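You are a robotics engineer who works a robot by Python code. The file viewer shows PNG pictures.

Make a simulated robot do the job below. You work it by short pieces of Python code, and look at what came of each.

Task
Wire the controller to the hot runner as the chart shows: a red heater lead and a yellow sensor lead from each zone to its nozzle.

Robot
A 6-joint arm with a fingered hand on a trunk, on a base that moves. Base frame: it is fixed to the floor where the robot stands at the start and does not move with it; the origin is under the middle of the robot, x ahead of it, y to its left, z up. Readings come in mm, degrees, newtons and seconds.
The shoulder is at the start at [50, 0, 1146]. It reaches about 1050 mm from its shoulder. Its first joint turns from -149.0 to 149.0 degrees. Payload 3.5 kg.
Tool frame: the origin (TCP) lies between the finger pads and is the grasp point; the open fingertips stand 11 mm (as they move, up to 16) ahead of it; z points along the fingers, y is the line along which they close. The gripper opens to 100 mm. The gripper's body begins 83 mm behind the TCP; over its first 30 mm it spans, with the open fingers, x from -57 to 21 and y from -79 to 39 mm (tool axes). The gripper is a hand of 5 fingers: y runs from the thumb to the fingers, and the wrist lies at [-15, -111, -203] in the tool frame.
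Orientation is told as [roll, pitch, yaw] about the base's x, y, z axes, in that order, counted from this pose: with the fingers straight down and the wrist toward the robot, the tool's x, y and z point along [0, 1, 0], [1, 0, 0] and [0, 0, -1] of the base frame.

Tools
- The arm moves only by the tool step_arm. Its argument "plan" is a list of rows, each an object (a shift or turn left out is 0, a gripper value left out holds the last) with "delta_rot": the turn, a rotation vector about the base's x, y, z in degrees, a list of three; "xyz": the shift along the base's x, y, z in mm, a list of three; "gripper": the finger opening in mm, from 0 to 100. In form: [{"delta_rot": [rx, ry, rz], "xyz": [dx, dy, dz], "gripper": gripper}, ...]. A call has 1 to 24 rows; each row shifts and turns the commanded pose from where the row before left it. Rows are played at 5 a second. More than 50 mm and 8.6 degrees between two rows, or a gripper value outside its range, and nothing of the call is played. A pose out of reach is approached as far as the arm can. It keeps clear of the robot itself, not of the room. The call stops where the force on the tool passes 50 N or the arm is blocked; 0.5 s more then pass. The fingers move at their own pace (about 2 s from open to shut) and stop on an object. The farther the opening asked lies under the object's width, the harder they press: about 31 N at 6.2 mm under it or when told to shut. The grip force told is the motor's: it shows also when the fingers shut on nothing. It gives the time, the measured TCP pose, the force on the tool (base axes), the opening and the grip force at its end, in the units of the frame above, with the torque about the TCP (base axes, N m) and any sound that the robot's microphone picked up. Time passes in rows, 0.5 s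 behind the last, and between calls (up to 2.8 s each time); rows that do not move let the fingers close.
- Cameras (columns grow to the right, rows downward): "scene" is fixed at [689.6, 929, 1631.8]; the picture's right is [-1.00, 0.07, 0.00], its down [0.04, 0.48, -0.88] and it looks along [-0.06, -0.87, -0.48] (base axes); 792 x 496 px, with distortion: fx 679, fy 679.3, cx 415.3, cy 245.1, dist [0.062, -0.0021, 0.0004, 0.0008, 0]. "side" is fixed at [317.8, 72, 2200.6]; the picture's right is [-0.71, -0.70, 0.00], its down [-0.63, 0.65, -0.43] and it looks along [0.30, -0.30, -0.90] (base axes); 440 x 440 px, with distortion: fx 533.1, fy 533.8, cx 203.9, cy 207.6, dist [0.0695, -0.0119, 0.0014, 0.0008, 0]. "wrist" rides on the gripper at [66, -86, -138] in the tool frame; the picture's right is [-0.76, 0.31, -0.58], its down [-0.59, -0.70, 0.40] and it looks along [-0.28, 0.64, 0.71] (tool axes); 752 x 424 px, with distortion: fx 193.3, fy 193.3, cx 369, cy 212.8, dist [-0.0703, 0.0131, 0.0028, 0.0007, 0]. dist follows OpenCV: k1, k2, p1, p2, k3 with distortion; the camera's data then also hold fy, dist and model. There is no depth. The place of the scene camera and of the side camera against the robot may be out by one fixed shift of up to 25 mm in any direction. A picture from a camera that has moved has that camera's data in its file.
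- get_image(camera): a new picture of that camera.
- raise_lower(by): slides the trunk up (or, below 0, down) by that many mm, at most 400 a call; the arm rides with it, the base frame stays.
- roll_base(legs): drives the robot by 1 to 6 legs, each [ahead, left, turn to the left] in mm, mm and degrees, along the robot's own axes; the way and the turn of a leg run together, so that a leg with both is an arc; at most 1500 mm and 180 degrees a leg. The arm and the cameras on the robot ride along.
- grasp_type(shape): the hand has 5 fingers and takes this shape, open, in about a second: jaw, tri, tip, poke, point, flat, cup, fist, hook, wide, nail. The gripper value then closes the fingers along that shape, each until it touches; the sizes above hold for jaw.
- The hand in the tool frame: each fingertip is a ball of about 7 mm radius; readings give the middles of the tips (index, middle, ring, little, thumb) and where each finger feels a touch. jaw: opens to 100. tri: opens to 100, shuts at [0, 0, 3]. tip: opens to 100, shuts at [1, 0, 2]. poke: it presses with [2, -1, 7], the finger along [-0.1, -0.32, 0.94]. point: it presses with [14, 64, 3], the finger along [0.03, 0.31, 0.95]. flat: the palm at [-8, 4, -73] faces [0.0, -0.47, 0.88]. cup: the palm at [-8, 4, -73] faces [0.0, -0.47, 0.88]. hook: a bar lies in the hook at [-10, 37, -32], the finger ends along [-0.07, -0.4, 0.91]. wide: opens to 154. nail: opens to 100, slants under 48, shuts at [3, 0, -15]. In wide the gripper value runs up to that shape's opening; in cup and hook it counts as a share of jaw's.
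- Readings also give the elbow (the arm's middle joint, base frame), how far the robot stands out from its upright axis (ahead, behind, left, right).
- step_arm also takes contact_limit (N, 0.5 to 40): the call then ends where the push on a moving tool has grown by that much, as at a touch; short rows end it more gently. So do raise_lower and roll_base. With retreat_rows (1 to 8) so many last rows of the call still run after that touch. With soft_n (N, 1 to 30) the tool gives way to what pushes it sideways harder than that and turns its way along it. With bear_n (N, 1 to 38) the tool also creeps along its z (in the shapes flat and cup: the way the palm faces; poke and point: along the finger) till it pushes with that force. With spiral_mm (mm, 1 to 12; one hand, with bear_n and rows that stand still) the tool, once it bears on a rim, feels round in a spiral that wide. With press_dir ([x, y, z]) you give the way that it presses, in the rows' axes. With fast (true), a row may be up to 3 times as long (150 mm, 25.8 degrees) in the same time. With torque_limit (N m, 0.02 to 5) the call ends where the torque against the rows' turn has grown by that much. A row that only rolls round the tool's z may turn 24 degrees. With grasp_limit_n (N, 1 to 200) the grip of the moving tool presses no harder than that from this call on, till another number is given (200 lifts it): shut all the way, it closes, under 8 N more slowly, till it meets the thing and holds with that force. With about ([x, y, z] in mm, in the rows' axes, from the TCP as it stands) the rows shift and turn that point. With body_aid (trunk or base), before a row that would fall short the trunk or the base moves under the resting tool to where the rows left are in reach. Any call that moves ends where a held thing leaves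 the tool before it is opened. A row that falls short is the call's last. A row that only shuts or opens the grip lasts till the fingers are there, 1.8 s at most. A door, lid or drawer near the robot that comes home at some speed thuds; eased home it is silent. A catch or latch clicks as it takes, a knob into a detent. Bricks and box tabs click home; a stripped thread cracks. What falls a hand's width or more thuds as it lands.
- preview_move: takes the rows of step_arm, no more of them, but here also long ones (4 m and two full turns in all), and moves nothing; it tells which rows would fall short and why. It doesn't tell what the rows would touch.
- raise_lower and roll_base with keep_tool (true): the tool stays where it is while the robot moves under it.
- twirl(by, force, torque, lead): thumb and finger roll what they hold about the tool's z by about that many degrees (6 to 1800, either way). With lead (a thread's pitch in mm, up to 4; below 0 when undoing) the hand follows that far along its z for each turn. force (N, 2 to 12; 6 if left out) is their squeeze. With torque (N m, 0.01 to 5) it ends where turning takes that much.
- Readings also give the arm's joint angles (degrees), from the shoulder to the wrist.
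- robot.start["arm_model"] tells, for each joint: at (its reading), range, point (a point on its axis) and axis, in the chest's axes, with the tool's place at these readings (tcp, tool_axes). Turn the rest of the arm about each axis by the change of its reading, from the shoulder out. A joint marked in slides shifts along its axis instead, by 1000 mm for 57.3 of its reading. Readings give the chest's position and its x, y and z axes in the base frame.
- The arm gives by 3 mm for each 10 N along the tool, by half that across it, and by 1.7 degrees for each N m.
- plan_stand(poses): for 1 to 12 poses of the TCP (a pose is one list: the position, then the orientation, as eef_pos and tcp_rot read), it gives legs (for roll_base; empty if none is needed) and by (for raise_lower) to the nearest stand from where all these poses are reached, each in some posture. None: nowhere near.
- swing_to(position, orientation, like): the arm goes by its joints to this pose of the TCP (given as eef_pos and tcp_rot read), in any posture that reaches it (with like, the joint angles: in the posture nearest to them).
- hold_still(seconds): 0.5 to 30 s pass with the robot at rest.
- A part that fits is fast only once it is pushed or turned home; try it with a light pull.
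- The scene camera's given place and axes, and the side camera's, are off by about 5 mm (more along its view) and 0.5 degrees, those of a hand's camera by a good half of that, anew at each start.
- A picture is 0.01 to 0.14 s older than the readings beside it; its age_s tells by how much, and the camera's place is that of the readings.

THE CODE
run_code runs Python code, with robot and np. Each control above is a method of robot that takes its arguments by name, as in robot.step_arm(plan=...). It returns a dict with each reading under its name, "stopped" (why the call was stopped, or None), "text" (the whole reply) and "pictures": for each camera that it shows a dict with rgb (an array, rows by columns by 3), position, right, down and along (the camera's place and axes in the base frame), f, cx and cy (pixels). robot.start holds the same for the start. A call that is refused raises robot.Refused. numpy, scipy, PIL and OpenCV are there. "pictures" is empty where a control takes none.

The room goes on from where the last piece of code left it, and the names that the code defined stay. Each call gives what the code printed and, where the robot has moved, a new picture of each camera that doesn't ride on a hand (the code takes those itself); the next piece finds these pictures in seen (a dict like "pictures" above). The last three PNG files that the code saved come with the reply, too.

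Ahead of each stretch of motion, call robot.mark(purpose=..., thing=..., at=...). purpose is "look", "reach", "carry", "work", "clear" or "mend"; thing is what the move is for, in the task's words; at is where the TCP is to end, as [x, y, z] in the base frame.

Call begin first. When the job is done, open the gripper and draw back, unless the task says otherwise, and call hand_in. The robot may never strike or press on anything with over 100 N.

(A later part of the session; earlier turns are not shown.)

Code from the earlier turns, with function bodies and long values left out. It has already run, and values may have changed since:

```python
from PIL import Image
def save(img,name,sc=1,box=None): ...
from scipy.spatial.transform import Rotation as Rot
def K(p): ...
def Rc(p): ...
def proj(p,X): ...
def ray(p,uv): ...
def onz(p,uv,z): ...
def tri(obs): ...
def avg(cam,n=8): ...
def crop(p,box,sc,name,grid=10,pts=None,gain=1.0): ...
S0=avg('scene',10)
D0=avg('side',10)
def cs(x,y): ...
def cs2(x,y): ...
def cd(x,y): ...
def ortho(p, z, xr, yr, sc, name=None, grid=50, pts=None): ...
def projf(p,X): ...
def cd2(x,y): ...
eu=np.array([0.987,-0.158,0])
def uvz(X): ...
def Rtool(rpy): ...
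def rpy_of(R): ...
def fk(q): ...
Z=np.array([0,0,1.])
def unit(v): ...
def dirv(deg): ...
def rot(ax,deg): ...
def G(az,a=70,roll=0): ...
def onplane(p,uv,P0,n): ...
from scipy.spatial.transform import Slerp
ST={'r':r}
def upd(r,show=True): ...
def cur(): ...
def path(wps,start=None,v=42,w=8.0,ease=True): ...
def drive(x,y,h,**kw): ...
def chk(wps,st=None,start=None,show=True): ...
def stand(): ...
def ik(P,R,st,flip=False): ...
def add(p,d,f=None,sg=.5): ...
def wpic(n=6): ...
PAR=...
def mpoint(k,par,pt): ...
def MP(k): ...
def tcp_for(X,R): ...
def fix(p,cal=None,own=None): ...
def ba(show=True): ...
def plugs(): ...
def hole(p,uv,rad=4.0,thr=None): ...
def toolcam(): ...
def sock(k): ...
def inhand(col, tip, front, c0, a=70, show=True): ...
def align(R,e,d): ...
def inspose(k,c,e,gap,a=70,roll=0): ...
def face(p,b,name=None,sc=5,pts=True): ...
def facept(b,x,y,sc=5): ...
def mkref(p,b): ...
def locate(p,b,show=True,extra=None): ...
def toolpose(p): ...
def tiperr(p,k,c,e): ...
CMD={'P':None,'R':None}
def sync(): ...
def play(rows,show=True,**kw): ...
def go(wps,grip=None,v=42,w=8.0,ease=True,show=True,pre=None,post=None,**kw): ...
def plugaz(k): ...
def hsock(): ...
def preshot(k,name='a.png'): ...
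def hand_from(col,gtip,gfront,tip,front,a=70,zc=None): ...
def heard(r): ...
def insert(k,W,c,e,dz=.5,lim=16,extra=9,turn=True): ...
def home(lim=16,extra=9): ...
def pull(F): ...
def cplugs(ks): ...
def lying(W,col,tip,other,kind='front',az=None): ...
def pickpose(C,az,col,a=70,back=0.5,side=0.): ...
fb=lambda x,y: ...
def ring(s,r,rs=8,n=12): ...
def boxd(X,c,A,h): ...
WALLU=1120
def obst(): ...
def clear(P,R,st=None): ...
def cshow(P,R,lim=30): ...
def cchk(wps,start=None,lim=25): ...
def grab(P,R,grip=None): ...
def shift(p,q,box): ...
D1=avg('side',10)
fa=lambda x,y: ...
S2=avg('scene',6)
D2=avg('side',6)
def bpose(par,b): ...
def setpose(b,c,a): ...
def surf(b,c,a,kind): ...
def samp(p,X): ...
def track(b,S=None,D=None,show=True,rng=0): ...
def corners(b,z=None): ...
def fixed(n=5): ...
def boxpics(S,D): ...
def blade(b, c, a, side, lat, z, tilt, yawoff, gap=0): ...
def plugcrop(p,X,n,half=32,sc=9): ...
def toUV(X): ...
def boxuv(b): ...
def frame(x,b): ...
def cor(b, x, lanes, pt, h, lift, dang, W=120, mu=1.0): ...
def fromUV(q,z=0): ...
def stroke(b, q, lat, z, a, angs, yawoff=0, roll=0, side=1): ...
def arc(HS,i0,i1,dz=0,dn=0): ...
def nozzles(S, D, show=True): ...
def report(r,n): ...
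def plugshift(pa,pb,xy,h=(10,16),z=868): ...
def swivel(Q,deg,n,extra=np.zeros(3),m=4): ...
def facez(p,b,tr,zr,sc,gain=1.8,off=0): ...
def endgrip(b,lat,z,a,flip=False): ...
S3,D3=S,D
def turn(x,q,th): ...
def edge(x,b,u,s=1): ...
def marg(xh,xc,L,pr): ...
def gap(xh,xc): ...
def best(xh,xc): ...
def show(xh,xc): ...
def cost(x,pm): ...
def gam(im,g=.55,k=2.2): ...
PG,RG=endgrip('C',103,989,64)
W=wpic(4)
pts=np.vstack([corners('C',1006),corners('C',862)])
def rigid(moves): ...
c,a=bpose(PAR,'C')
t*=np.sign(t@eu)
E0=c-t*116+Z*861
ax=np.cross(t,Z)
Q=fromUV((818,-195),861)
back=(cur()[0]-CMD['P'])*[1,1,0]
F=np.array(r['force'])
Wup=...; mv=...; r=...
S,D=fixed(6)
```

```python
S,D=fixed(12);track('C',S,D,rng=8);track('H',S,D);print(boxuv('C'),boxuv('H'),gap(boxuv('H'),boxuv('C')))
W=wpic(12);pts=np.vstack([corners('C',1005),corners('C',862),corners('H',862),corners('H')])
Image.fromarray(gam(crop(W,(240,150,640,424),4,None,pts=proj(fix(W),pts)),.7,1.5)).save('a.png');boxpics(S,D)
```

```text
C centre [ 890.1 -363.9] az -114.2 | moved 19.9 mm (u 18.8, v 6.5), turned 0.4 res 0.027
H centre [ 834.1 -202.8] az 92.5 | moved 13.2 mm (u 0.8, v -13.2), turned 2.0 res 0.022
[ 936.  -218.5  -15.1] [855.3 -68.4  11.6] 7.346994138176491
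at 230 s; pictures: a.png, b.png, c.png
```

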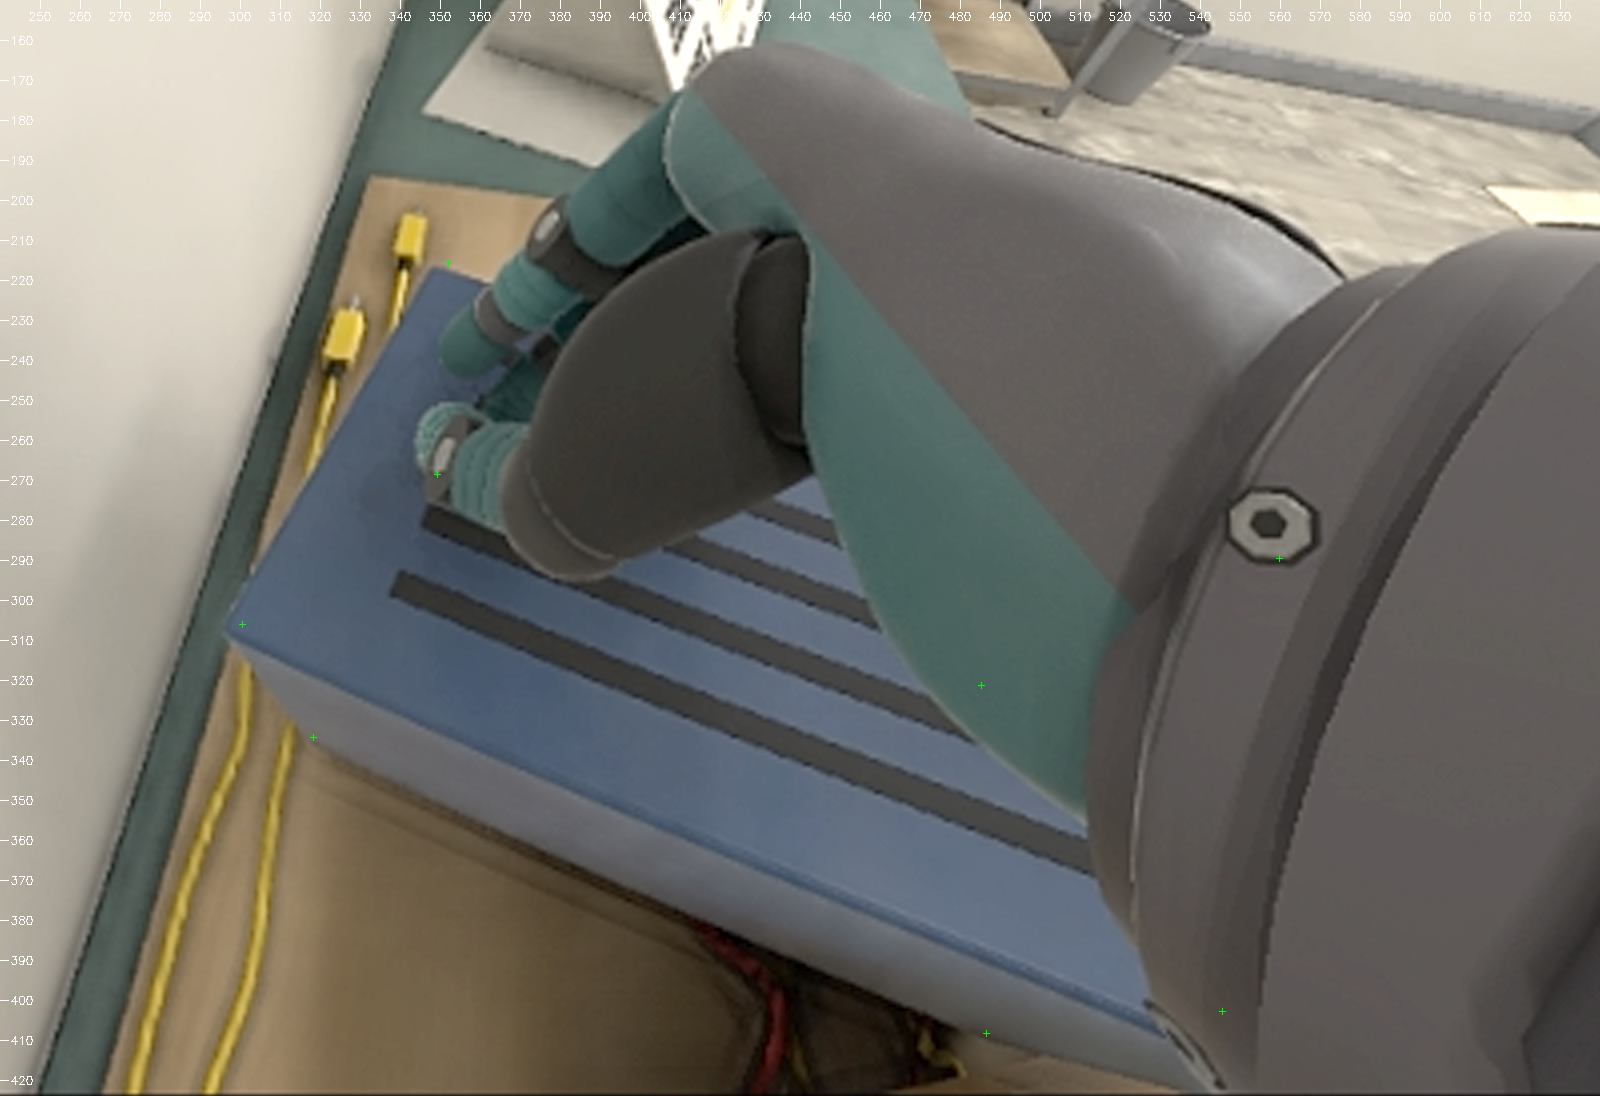

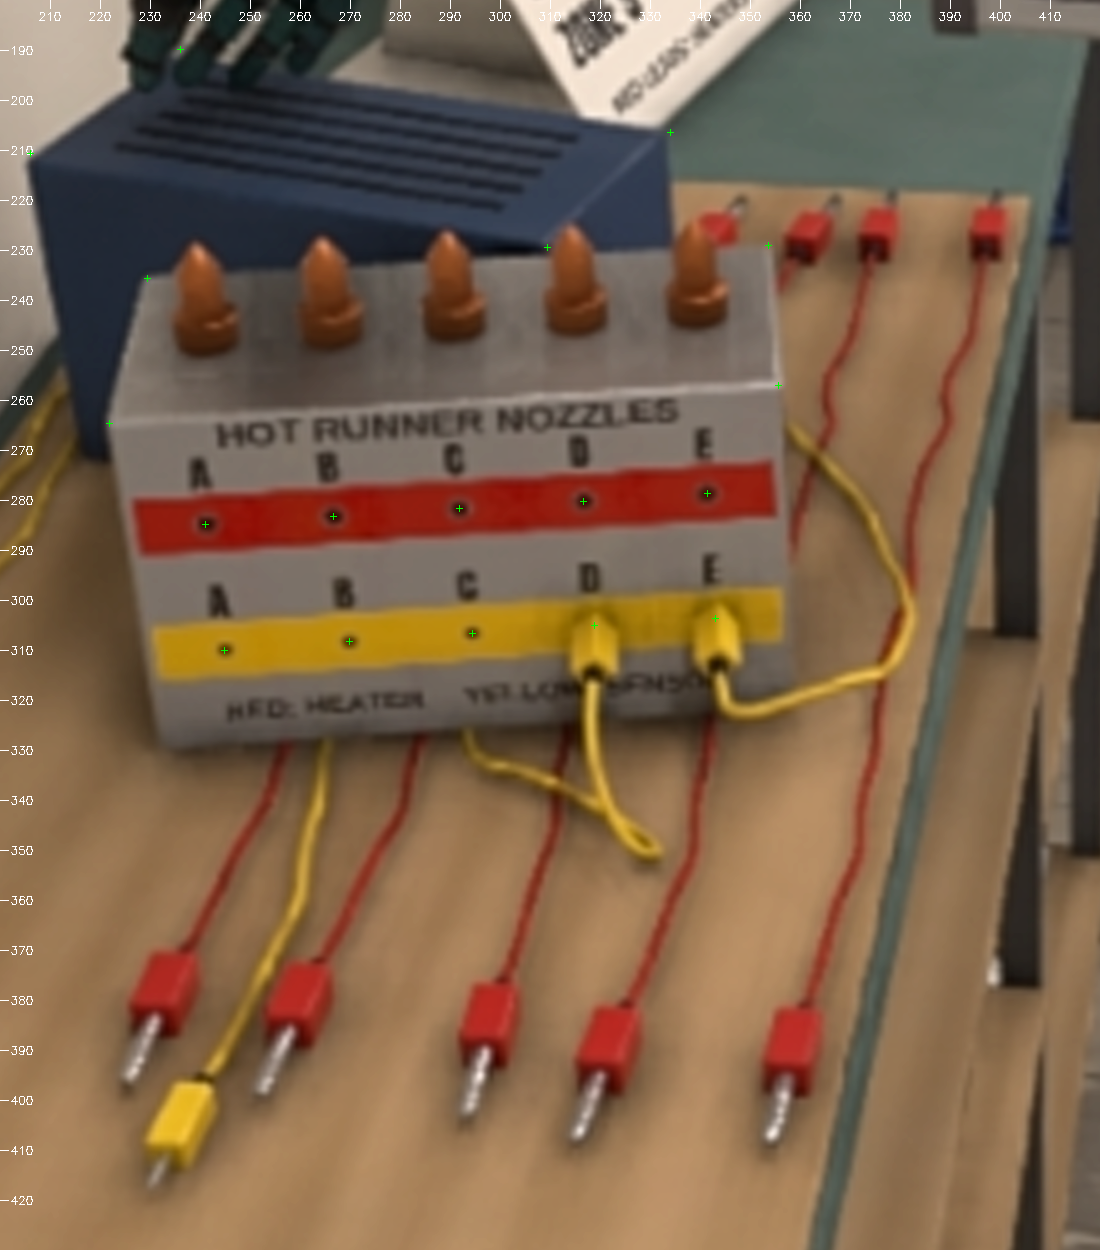

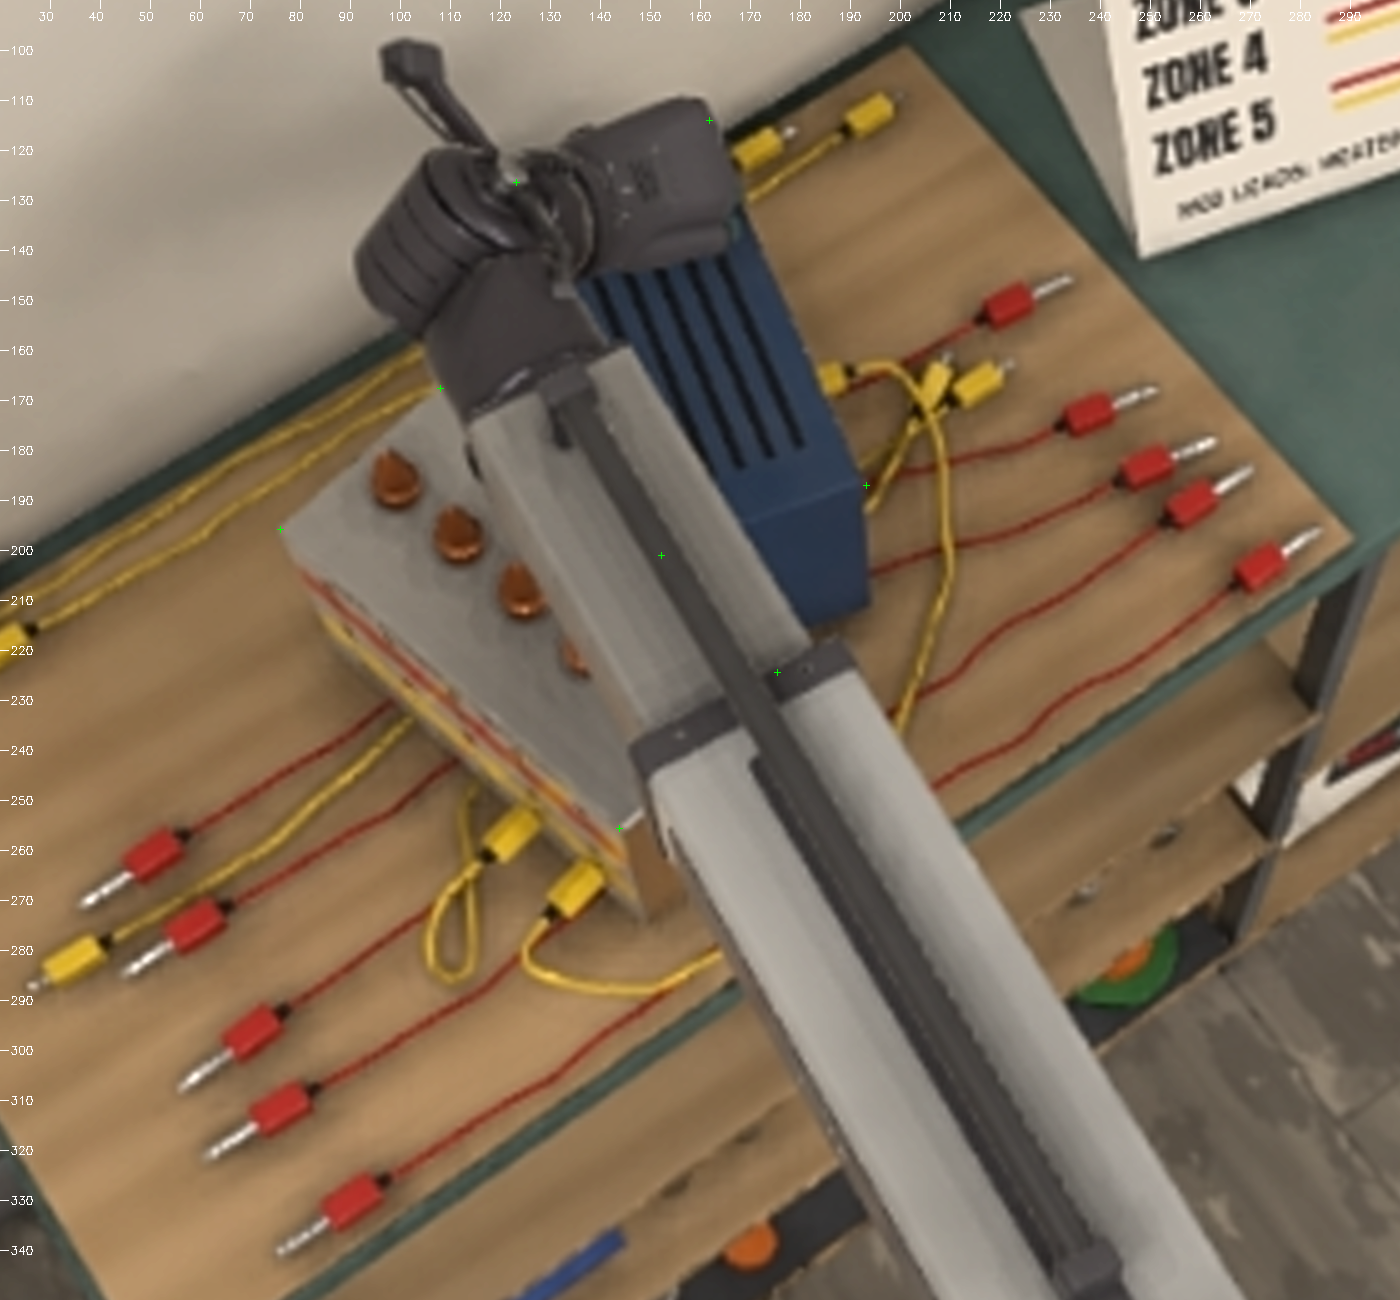

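```python
def tryshift(a,b,box):
    try: return shift(a,b,box)
    except Exception: return None
for nm,pp in (('D1',D1),('D2',D2),('D3',D3),('now',D)):
    print(nm,'far corner',tryshift(D0,pp,(192,90,215,106)),'near corner',tryshift(D0,pp,(283,185,300,210)),'left corner',tryshift(D0,pp,(40,355,66,380)),'chart',tryshift(D0,pp,(250,20,370,130)))
for nm,pp in (('S2',S2),('S3',S3),('now',S)):
    print(nm,'sign',tryshift(S0,pp,(80,345,130,400)),'corner',tryshift(S0,pp,(345,436,368,455)),'corner2',tryshift(S0,pp,(82,422,104,440)))
Image.fromarray(np.hstack([crop(p,(270,170,320,220),12,None,gain=1.3) for p in (D0,D3,D)])).save('a.png')
print(ST['r']['text'])
```

```text
D1 far corner ([0.07999999821186066, -0.05999999865889549], 0.969) near corner ([-0.1599999964237213, -0.25], 0.912) left corner ([-0.18000000715255737, -0.5099999904632568], 0.924) chart ([-0.0, -0.0], 1.0)
D2 far corner ([3.4200000762939453, -2.0299999713897705], 0.83) near corner ([-0.11999999731779099, -0.38999998569488525], 0.871) left corner ([0.3100000023841858, -0.3499999940395355], 0.817) chart ([-0.0, -0.0], 1.0)
D3 far corner ([-0.009999999776482582, 0.0], 0.997) near corner ([-0.019999999552965164, -0.5799999833106995], 0.969) left corner ([0.3700000047683716, -0.33000001311302185], 0.819) chart ([0.0, -0.0], 1.0)
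now far corner ([-1.1100000143051147, 0.6100000143051147], 0.995) near corner ([-0.7699999809265137, 0.20000000298023224], 0.952) left corner ([-0.019999999552965164, 0.47999998927116394], 0.889) chart ([0.0, -0.0], 1.0)
S2 sign ([0.3700000047683716, 0.10000000149011612], 0.984) corner ([0.3100000023841858, 0.11999999731779099], 0.946) corner2 ([0.11999999731779099, 0.3100000023841858], 0.977)
S3 sign ([0.38999998569488525, 0.019999999552965164], 0.982) corner ([0.23999999463558197, -0.10999999940395355], 0.953) corner2 ([0.1599999964237213, 0.25], 0.976)
now sign ([-0.009999999776482582, 1.7000000476837158], 0.987) corner ([0.8600000143051147, 1.6799999475479126], 0.968) corner2 ([0.019999999552965164, 2.880000114440918], 0.959)
t: 227.3
eef_pos: [967.2, -402.6, 1030.7]
tcp_rot: [31.3, -0.5, -112.0]
force: [-0.7, 0.3, -0.5]
moment: [0.02, 0.02, 0.03]
grip_width: 45.5
grasp_force: 0.1
shape: wide
fingertips: [[6.5, 16.7, 4.0], [-10.9, 29.9, 4.2], [-28.0, 50.6, 1.7], [-43.2, 52.0, -20.2], [-0.3, -37.7, 3.0]]
joint angles: [-14.4, 89.2, 0.0, 8.4, -44.1, -69.2, 115.8]
elbow: [804.1, -229.0, 1198.8]
joints allow a turn about the tool's z of: [80.0, -70.0]
trunk travel left (down, up): [-699.0, 11.0]
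robot x, y, heading: [252.4, -60.1, -30.0]
stands out: [810.0, 326.0, 310.0, 310.0]
chest position: [253.9, -59.2, 1204.1]
chest axes: [[0.8656, -0.5007, 0.0006], [0.5007, 0.8656, -0.0009], [0.0, 0.0011, 1.0]]
stops so far: 1, the hardest at 51 N
stopped in row 6: the held thing left the tool; the commanded pose is now the measured one
at 230 s; pictures: a.png
```

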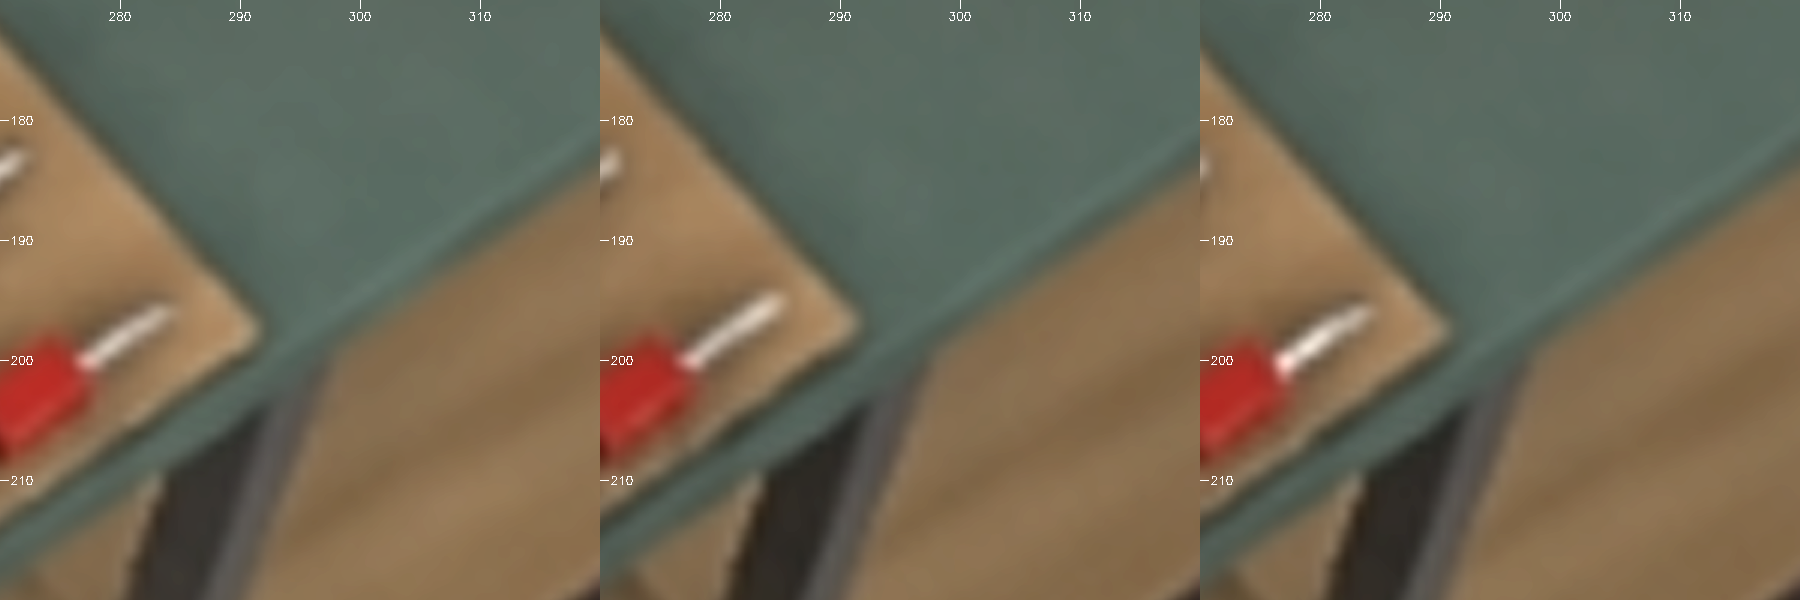

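```python
setpose('C',np.array([892,-364.3,0]),-114.2)
c,a=bpose(PAR,'C');n=dirv(a);t=np.cross(Z,n);t*=np.sign(t@eu)
RH=G(a+180,90);PH=c+t*(118.5-45+10)+RH[:,0]*15+Z*1045
wps=[(CMD['P']+np.array([-5,3,22.]),Slerp([0,1],Rot.from_matrix([CMD['R'],RH]))(.25).as_matrix()),(PH,RH)]
print(PH,ik(PH,RH,stand()).round())
if cchk(wps,lim=40):
    robot.mark(purpose='mend',thing='controller, far end face, to tip it off the leads',at=(PH-Z*68).tolist())
    r=go(wps,grip=90)
    r=upd(robot.grasp_type(shape='hook'));print(r['fingertips'])
    W=wpic(6);pts=np.vstack([corners('C',1005),corners('C',862)]);Image.fromarray(gam(crop(W,(100,60,640,424),3,None,pts=proj(fix(W),pts)),.8,1.3)).save('a.png')
    S,D=fixed(6);crop(S,(170,100,400,300),6,'b.png',gain=1.3)
```

```text
[ 974.3 -384.8 1045. ] [ -5.  94. 630.   1. -57.  -1.]
rows 13 ok min [-14.5  89.2 592.1 -44.1 -69.4  -1.1] max [ -5.   94.  630.2   0.6 -52.2 115.7]
clearance {'C': (25, 'thumb', 0)}
t 232.6 pos [975.6, -384.1, 1045.0] rpy [0.1, -0.1, -24.1] F [-0.4, -0.3, -0.7] w 91.9 0.0 q [-4.9, 94.1, 0.0, 8.7, 0.9, -57.0, -1.3]  
    joints allow a turn about the tool's z of: [120.0, -70.0] | stops so far: 1, the hardest at 51 N
t 234.2 pos [975.3, -384.3, 1045.1] rpy [0.2, -0.1, -24.2] F [0.2, 0.0, -0.4] w 40.2 0.1 q [-4.9, 94.1, 0.0, 8.7, 0.8, -57.0, -1.1]  
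    stops so far: 1, the hardest at 51 N
[[9.0, 41.7, -8.7], [-10.1, 47.4, -3.4], [-29.0, 44.0, -7.4], [-48.3, 31.8, -21.9], [49.2, 48.0, -40.3]]
at 234 s; pictures: scene, side, a.png, b.png
```

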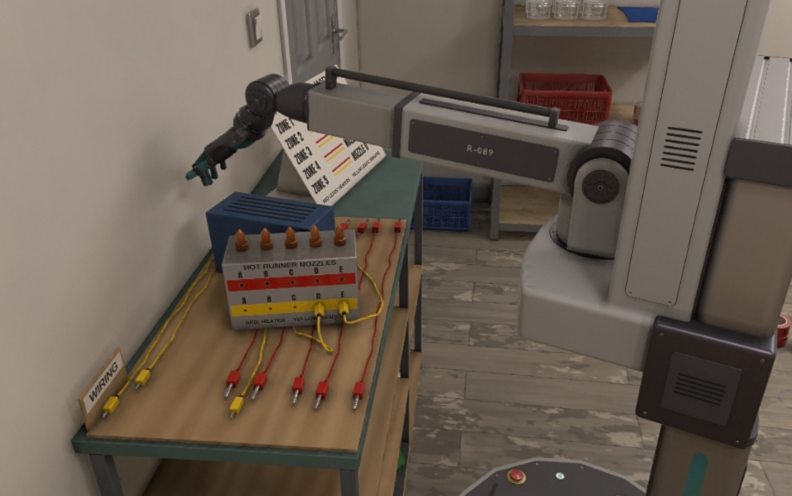

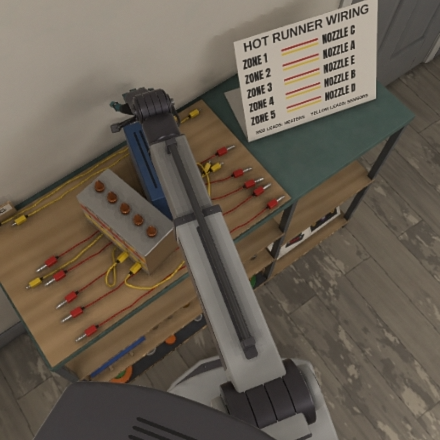

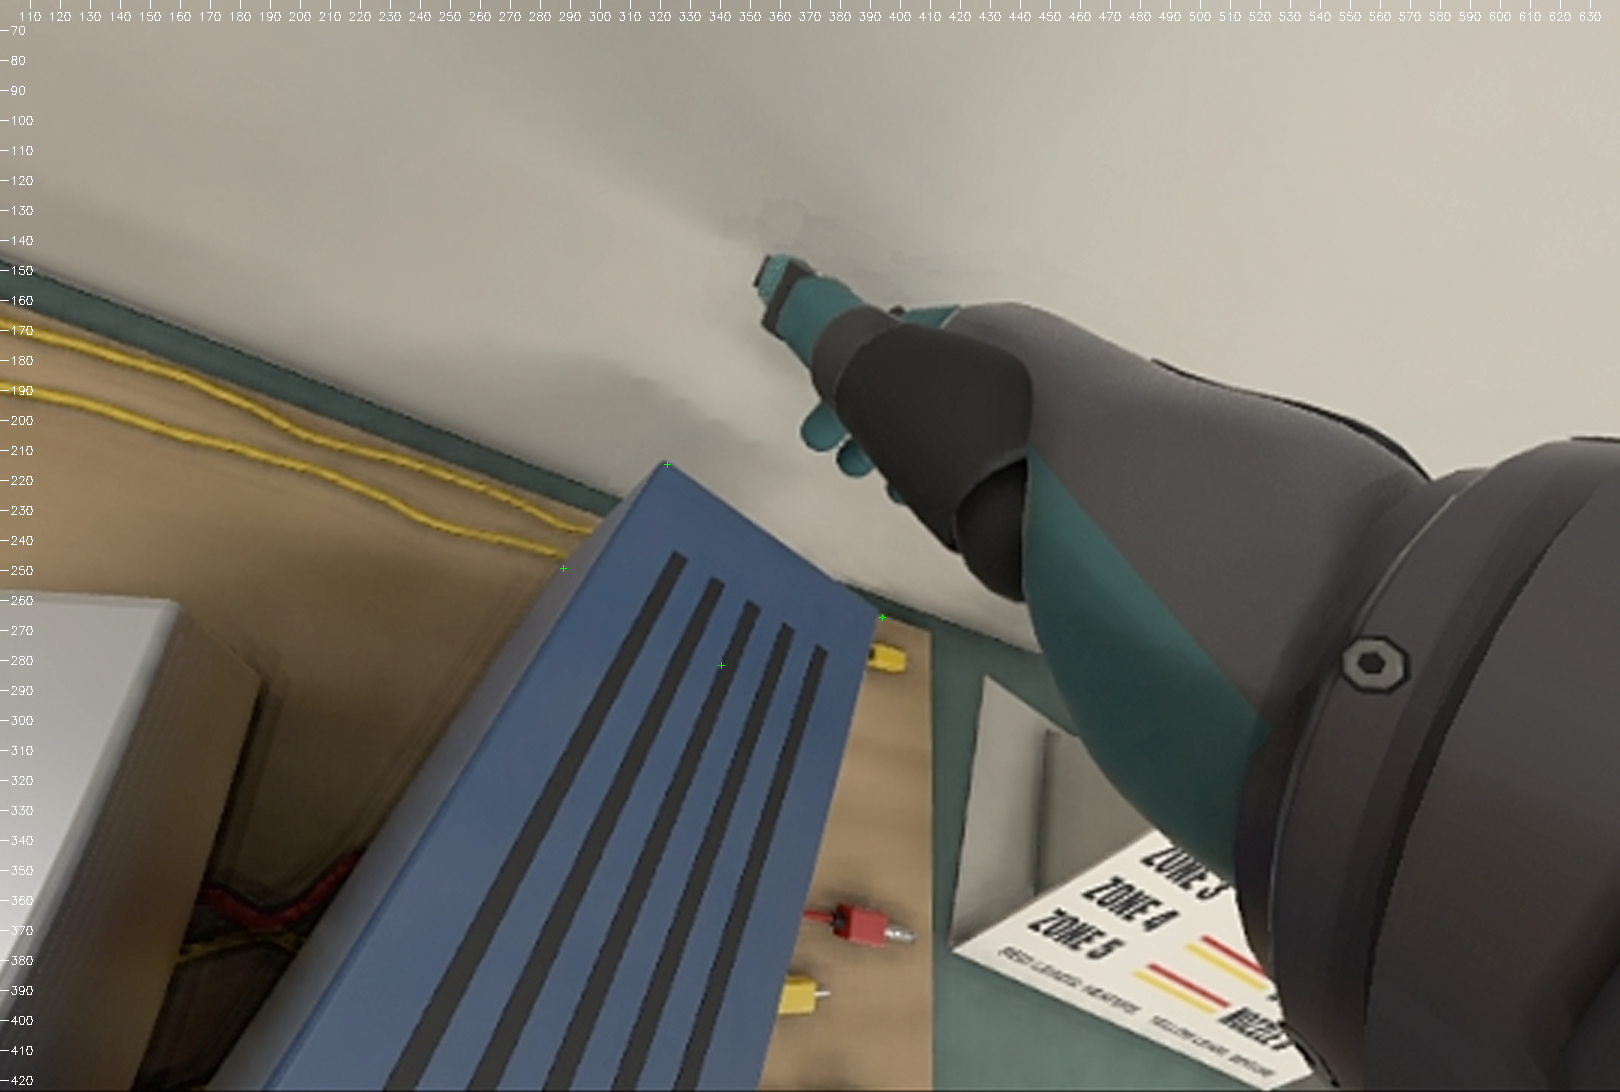

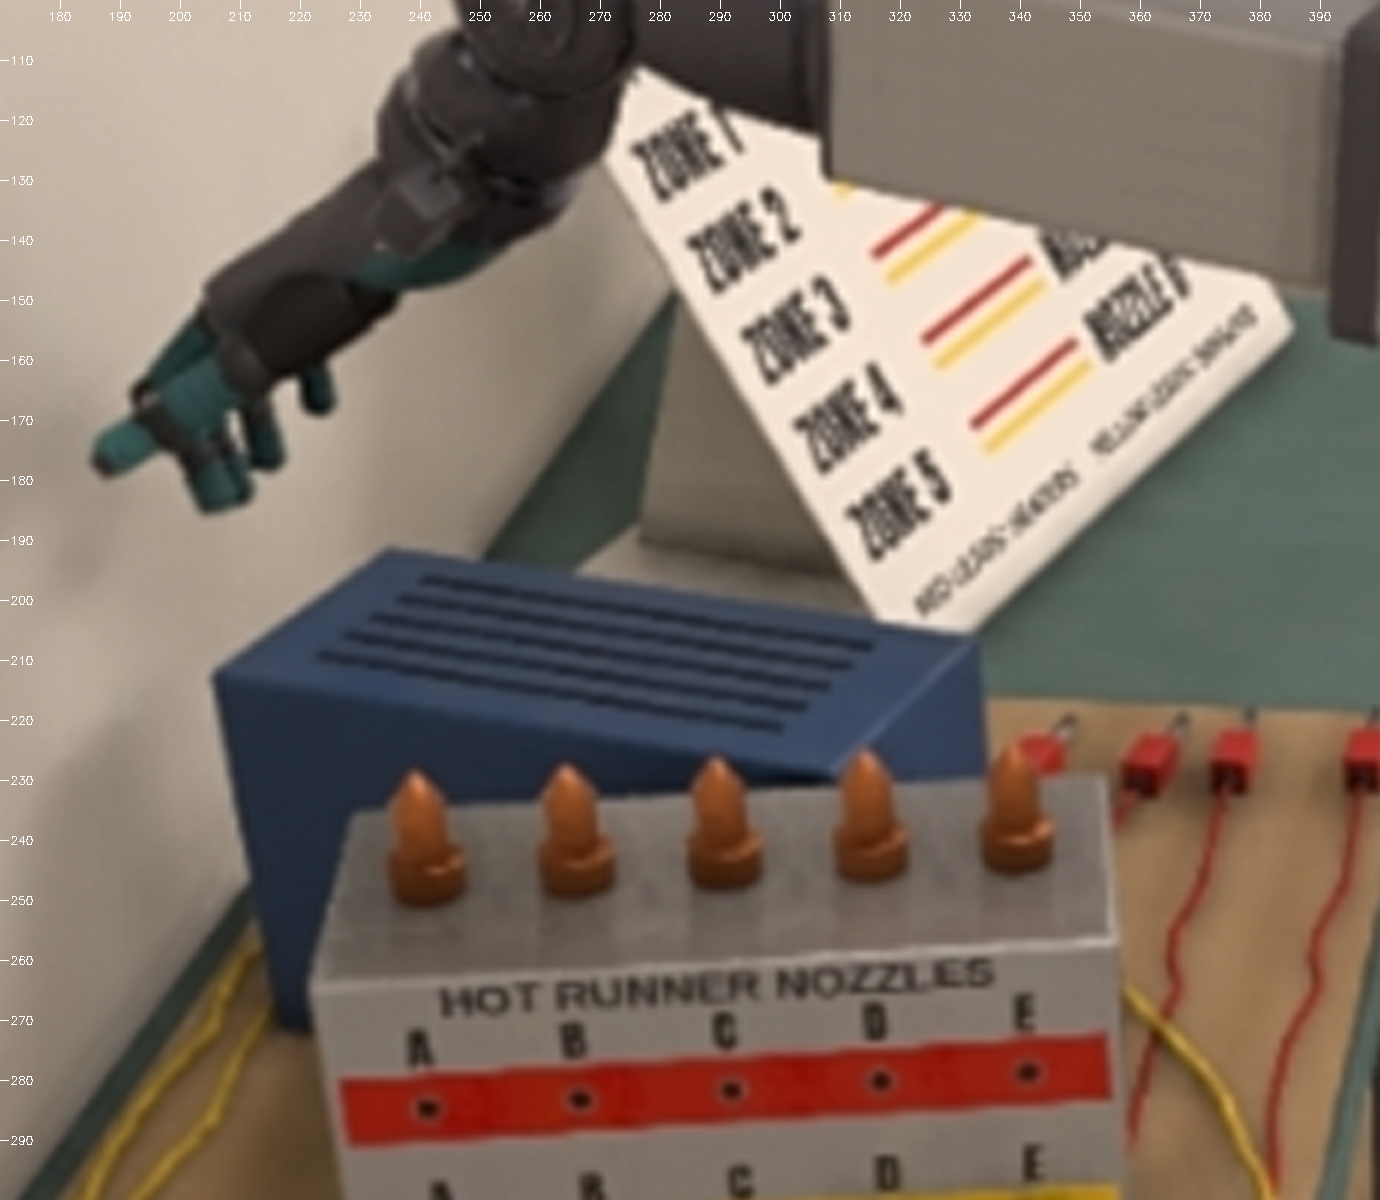

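```python
RH=rot(np.cross(Z,t),18)@G(a+180,90);print(RH.round(2),WALLU)
PH=c+t*(118.5-31+7)+RH[:,0]*26+Z*983
ft=np.array(ST['r']['fingertips']);X=PH+ft@RH.T;print('tips beyond face',((X-c)@t-118.5).round(1),'z',X[:,2].round(),'u',(X@eu).round(), 'back of hand u',[round((PH+RH@np.array(q))@eu) for q in ([20,71,-30],[20,39,-113],[57,56,-40])])
wps=[(PH+Z*52-t*4,RH),(PH+Z*22,RH),(PH,RH)];print(ik(PH,RH,stand()).round())
r=go(wps,v=14,contact_limit=6)
if not r['stopped']:
    r=play([{'xyz':(-t*2.5).tolist()}]*9,contact_limit=9);print(r['fingertips'],CMD['P'],(CMD['P']-c)@t-118.5)
W=wpic(4);Image.fromarray(gam(crop(W,(200,100,560,424),4,None),.8,1.3)).save('a.png')
```

```text
[[ 0.4  0.9 -0.3]
 [ 0.9 -0.4  0.1]
 [ 0.  -0.3 -0.9]] 1120
tips beyond face [18.3 22.1 20.1 13.  34.1] z [ 978.  972.  976.  994. 1006.] u [1079. 1078. 1071. 1059. 1105.] back of hand u [1115, 1111, 1114]
[ -6.  91. 708.  -0. -71.   0.]
t 237.4 pos [989.4, -381.2, 983.9] rpy [-0.2, 17.9, -24.3] F [-0.3, 0.7, 0.5] w 40.1 0.0 q [-5.8, 90.6, 0.0, 13.1, -0.1, -71.6, 0.1]  
    joints allow a turn about the tool's z of: [90.0, -60.0] | stops so far: 1, the hardest at 51 N
t 239.4 pos [981.1, -376.5, 983.6] rpy [0.0, 18.1, -23.4] F [7.4, -3.0, -0.3] w 40.1 0.1 q [-5.7, 90.7, 0.0, 12.6, 0.3, -71.7, -0.9] STOP: stopped in row 8: the force on the tool changed by as much as was asked; the commanded pose now lies on the row's line, as far along as the tool got
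    touch: [-, -, -, [-48.4, 25.7, -22.2], -] | joints allow a turn about the tool's z of: [100.0, -60.0] | stops so far: 1, the hardest at 51 N | stopped in row 8: the force on the tool changed by as much as was asked; the commanded pose now lies on the row's line, as far along as the tool got
[[9.0, 41.8, -8.4], [-10.1, 44.8, -3.4], [-28.9, 39.2, -7.5], [-47.5, 30.3, -23.7], [48.8, 47.9, -38.9]] [ 981.1 -376.5  983.6] -32.22903663618328
at 240 s; pictures: scene, side, a.png
```

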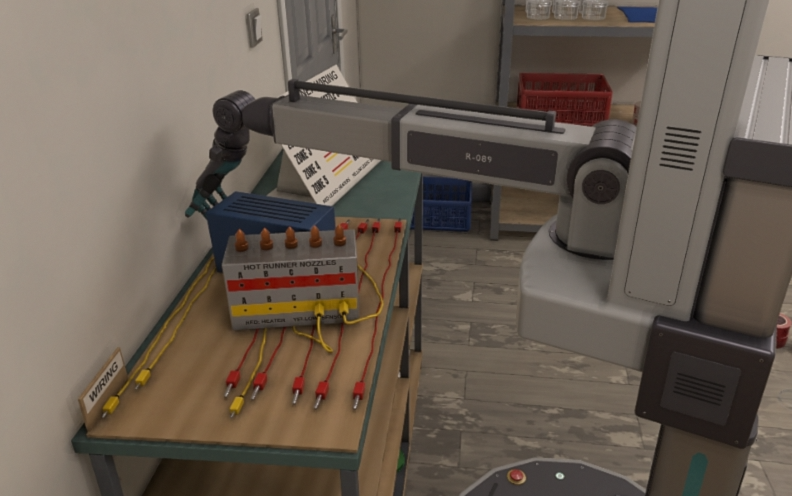

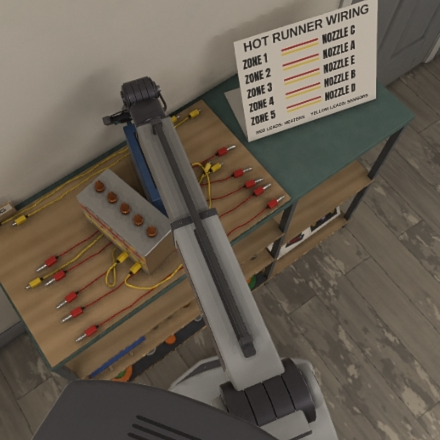

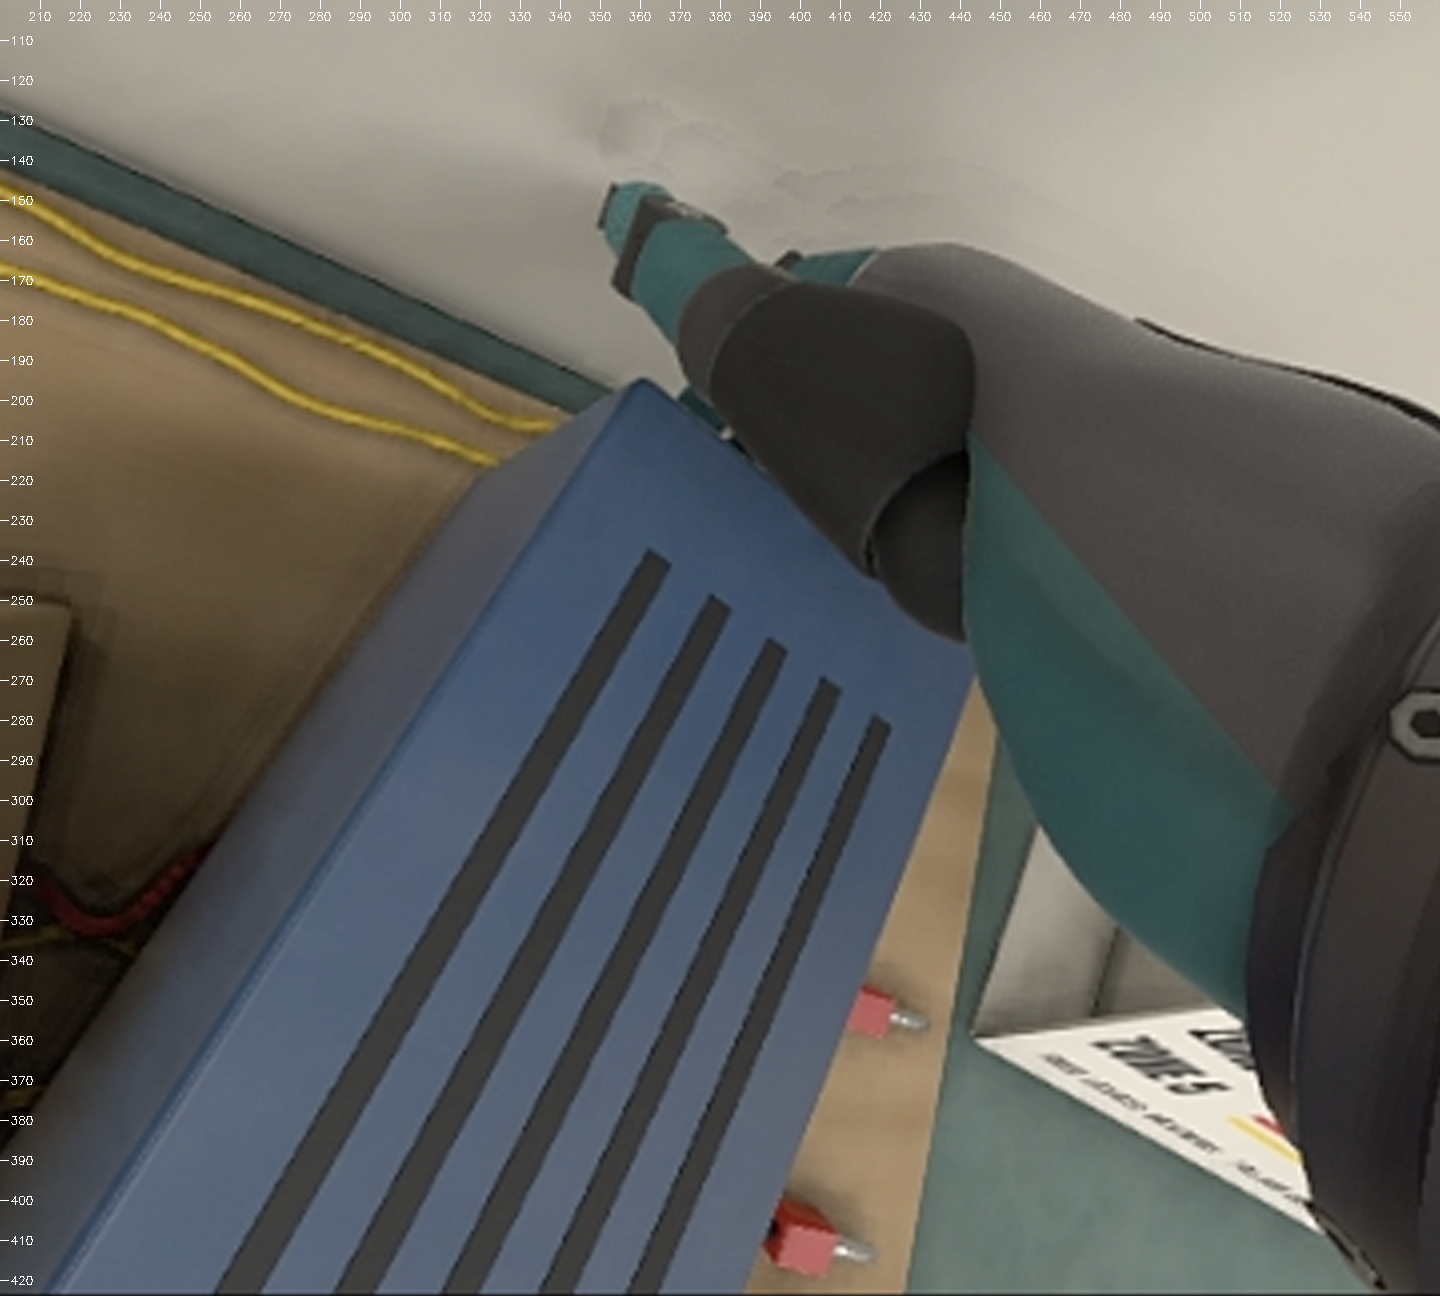

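```python
robot.mark(purpose='work',thing='controller, tipped and swung clear over the pinned leads',at=(CMD['P']+dirv(70)*45).tolist())
def rep(r):
    F=np.array(r.get('mean force',r['force']));tt=unit(CMD['R'][:,1]*[1,1,0]);print('press %.1f lift %.1f side %.1f'%(F@tt,-F[2],F@np.cross(Z,tt)),r['moment'],r['fingertips']);return F@tt,-F[2]
Pa=cur()[0]
r=play([{'xyz':(-t*2.2).tolist()}]*4+[{'xyz':(-t*1.2+Z*2.6).tolist()}]*5+[{},{}]);rep(r);print(cur()[0]-Pa)
W=wpic(2);Image.fromarray(gam(crop(W,(200,100,560,424),4,None),.8,1.3)).save('a.png')
S=robot.get_image(camera='scene')['pictures']['scene'];S['cam']='scene';crop(S,(170,100,400,300),6,'b.png',gain=1.3,pts=proj(fix(S),corners('C',1005)))
```

```text
t 242.2 pos [973.1, -372.0, 995.2] rpy [0.4, 18.5, -22.0] F [25.0, -10.9, -6.6] w 40.1 0.1 q [-5.5, 91.8, 0.0, 12.1, 1.2, -73.1, -2.4]  
    mean force: [22.29, -10.97, -6.14] | touch: [[9.0, 35.0, -7.0], -, [-28.8, 33.8, -7.5], [-51.1, 26.9, -21.6], -] | joints allow a turn about the tool's z of: [100.0, -60.0] | stops so far: 1, the hardest at 51 N
press 24.8 lift 6.1 side -1.2 [0.47, 0.3, 1.23] [[8.0, 40.0, -9.3], [-10.1, 44.8, -3.4], [-28.9, 39.2, -7.5], [-51.1, 29.1, -23.5], [48.8, 47.9, -38.9]]
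[-8.   4.5 11.6]
at 242 s; pictures: scene, side, a.png, b.png
```

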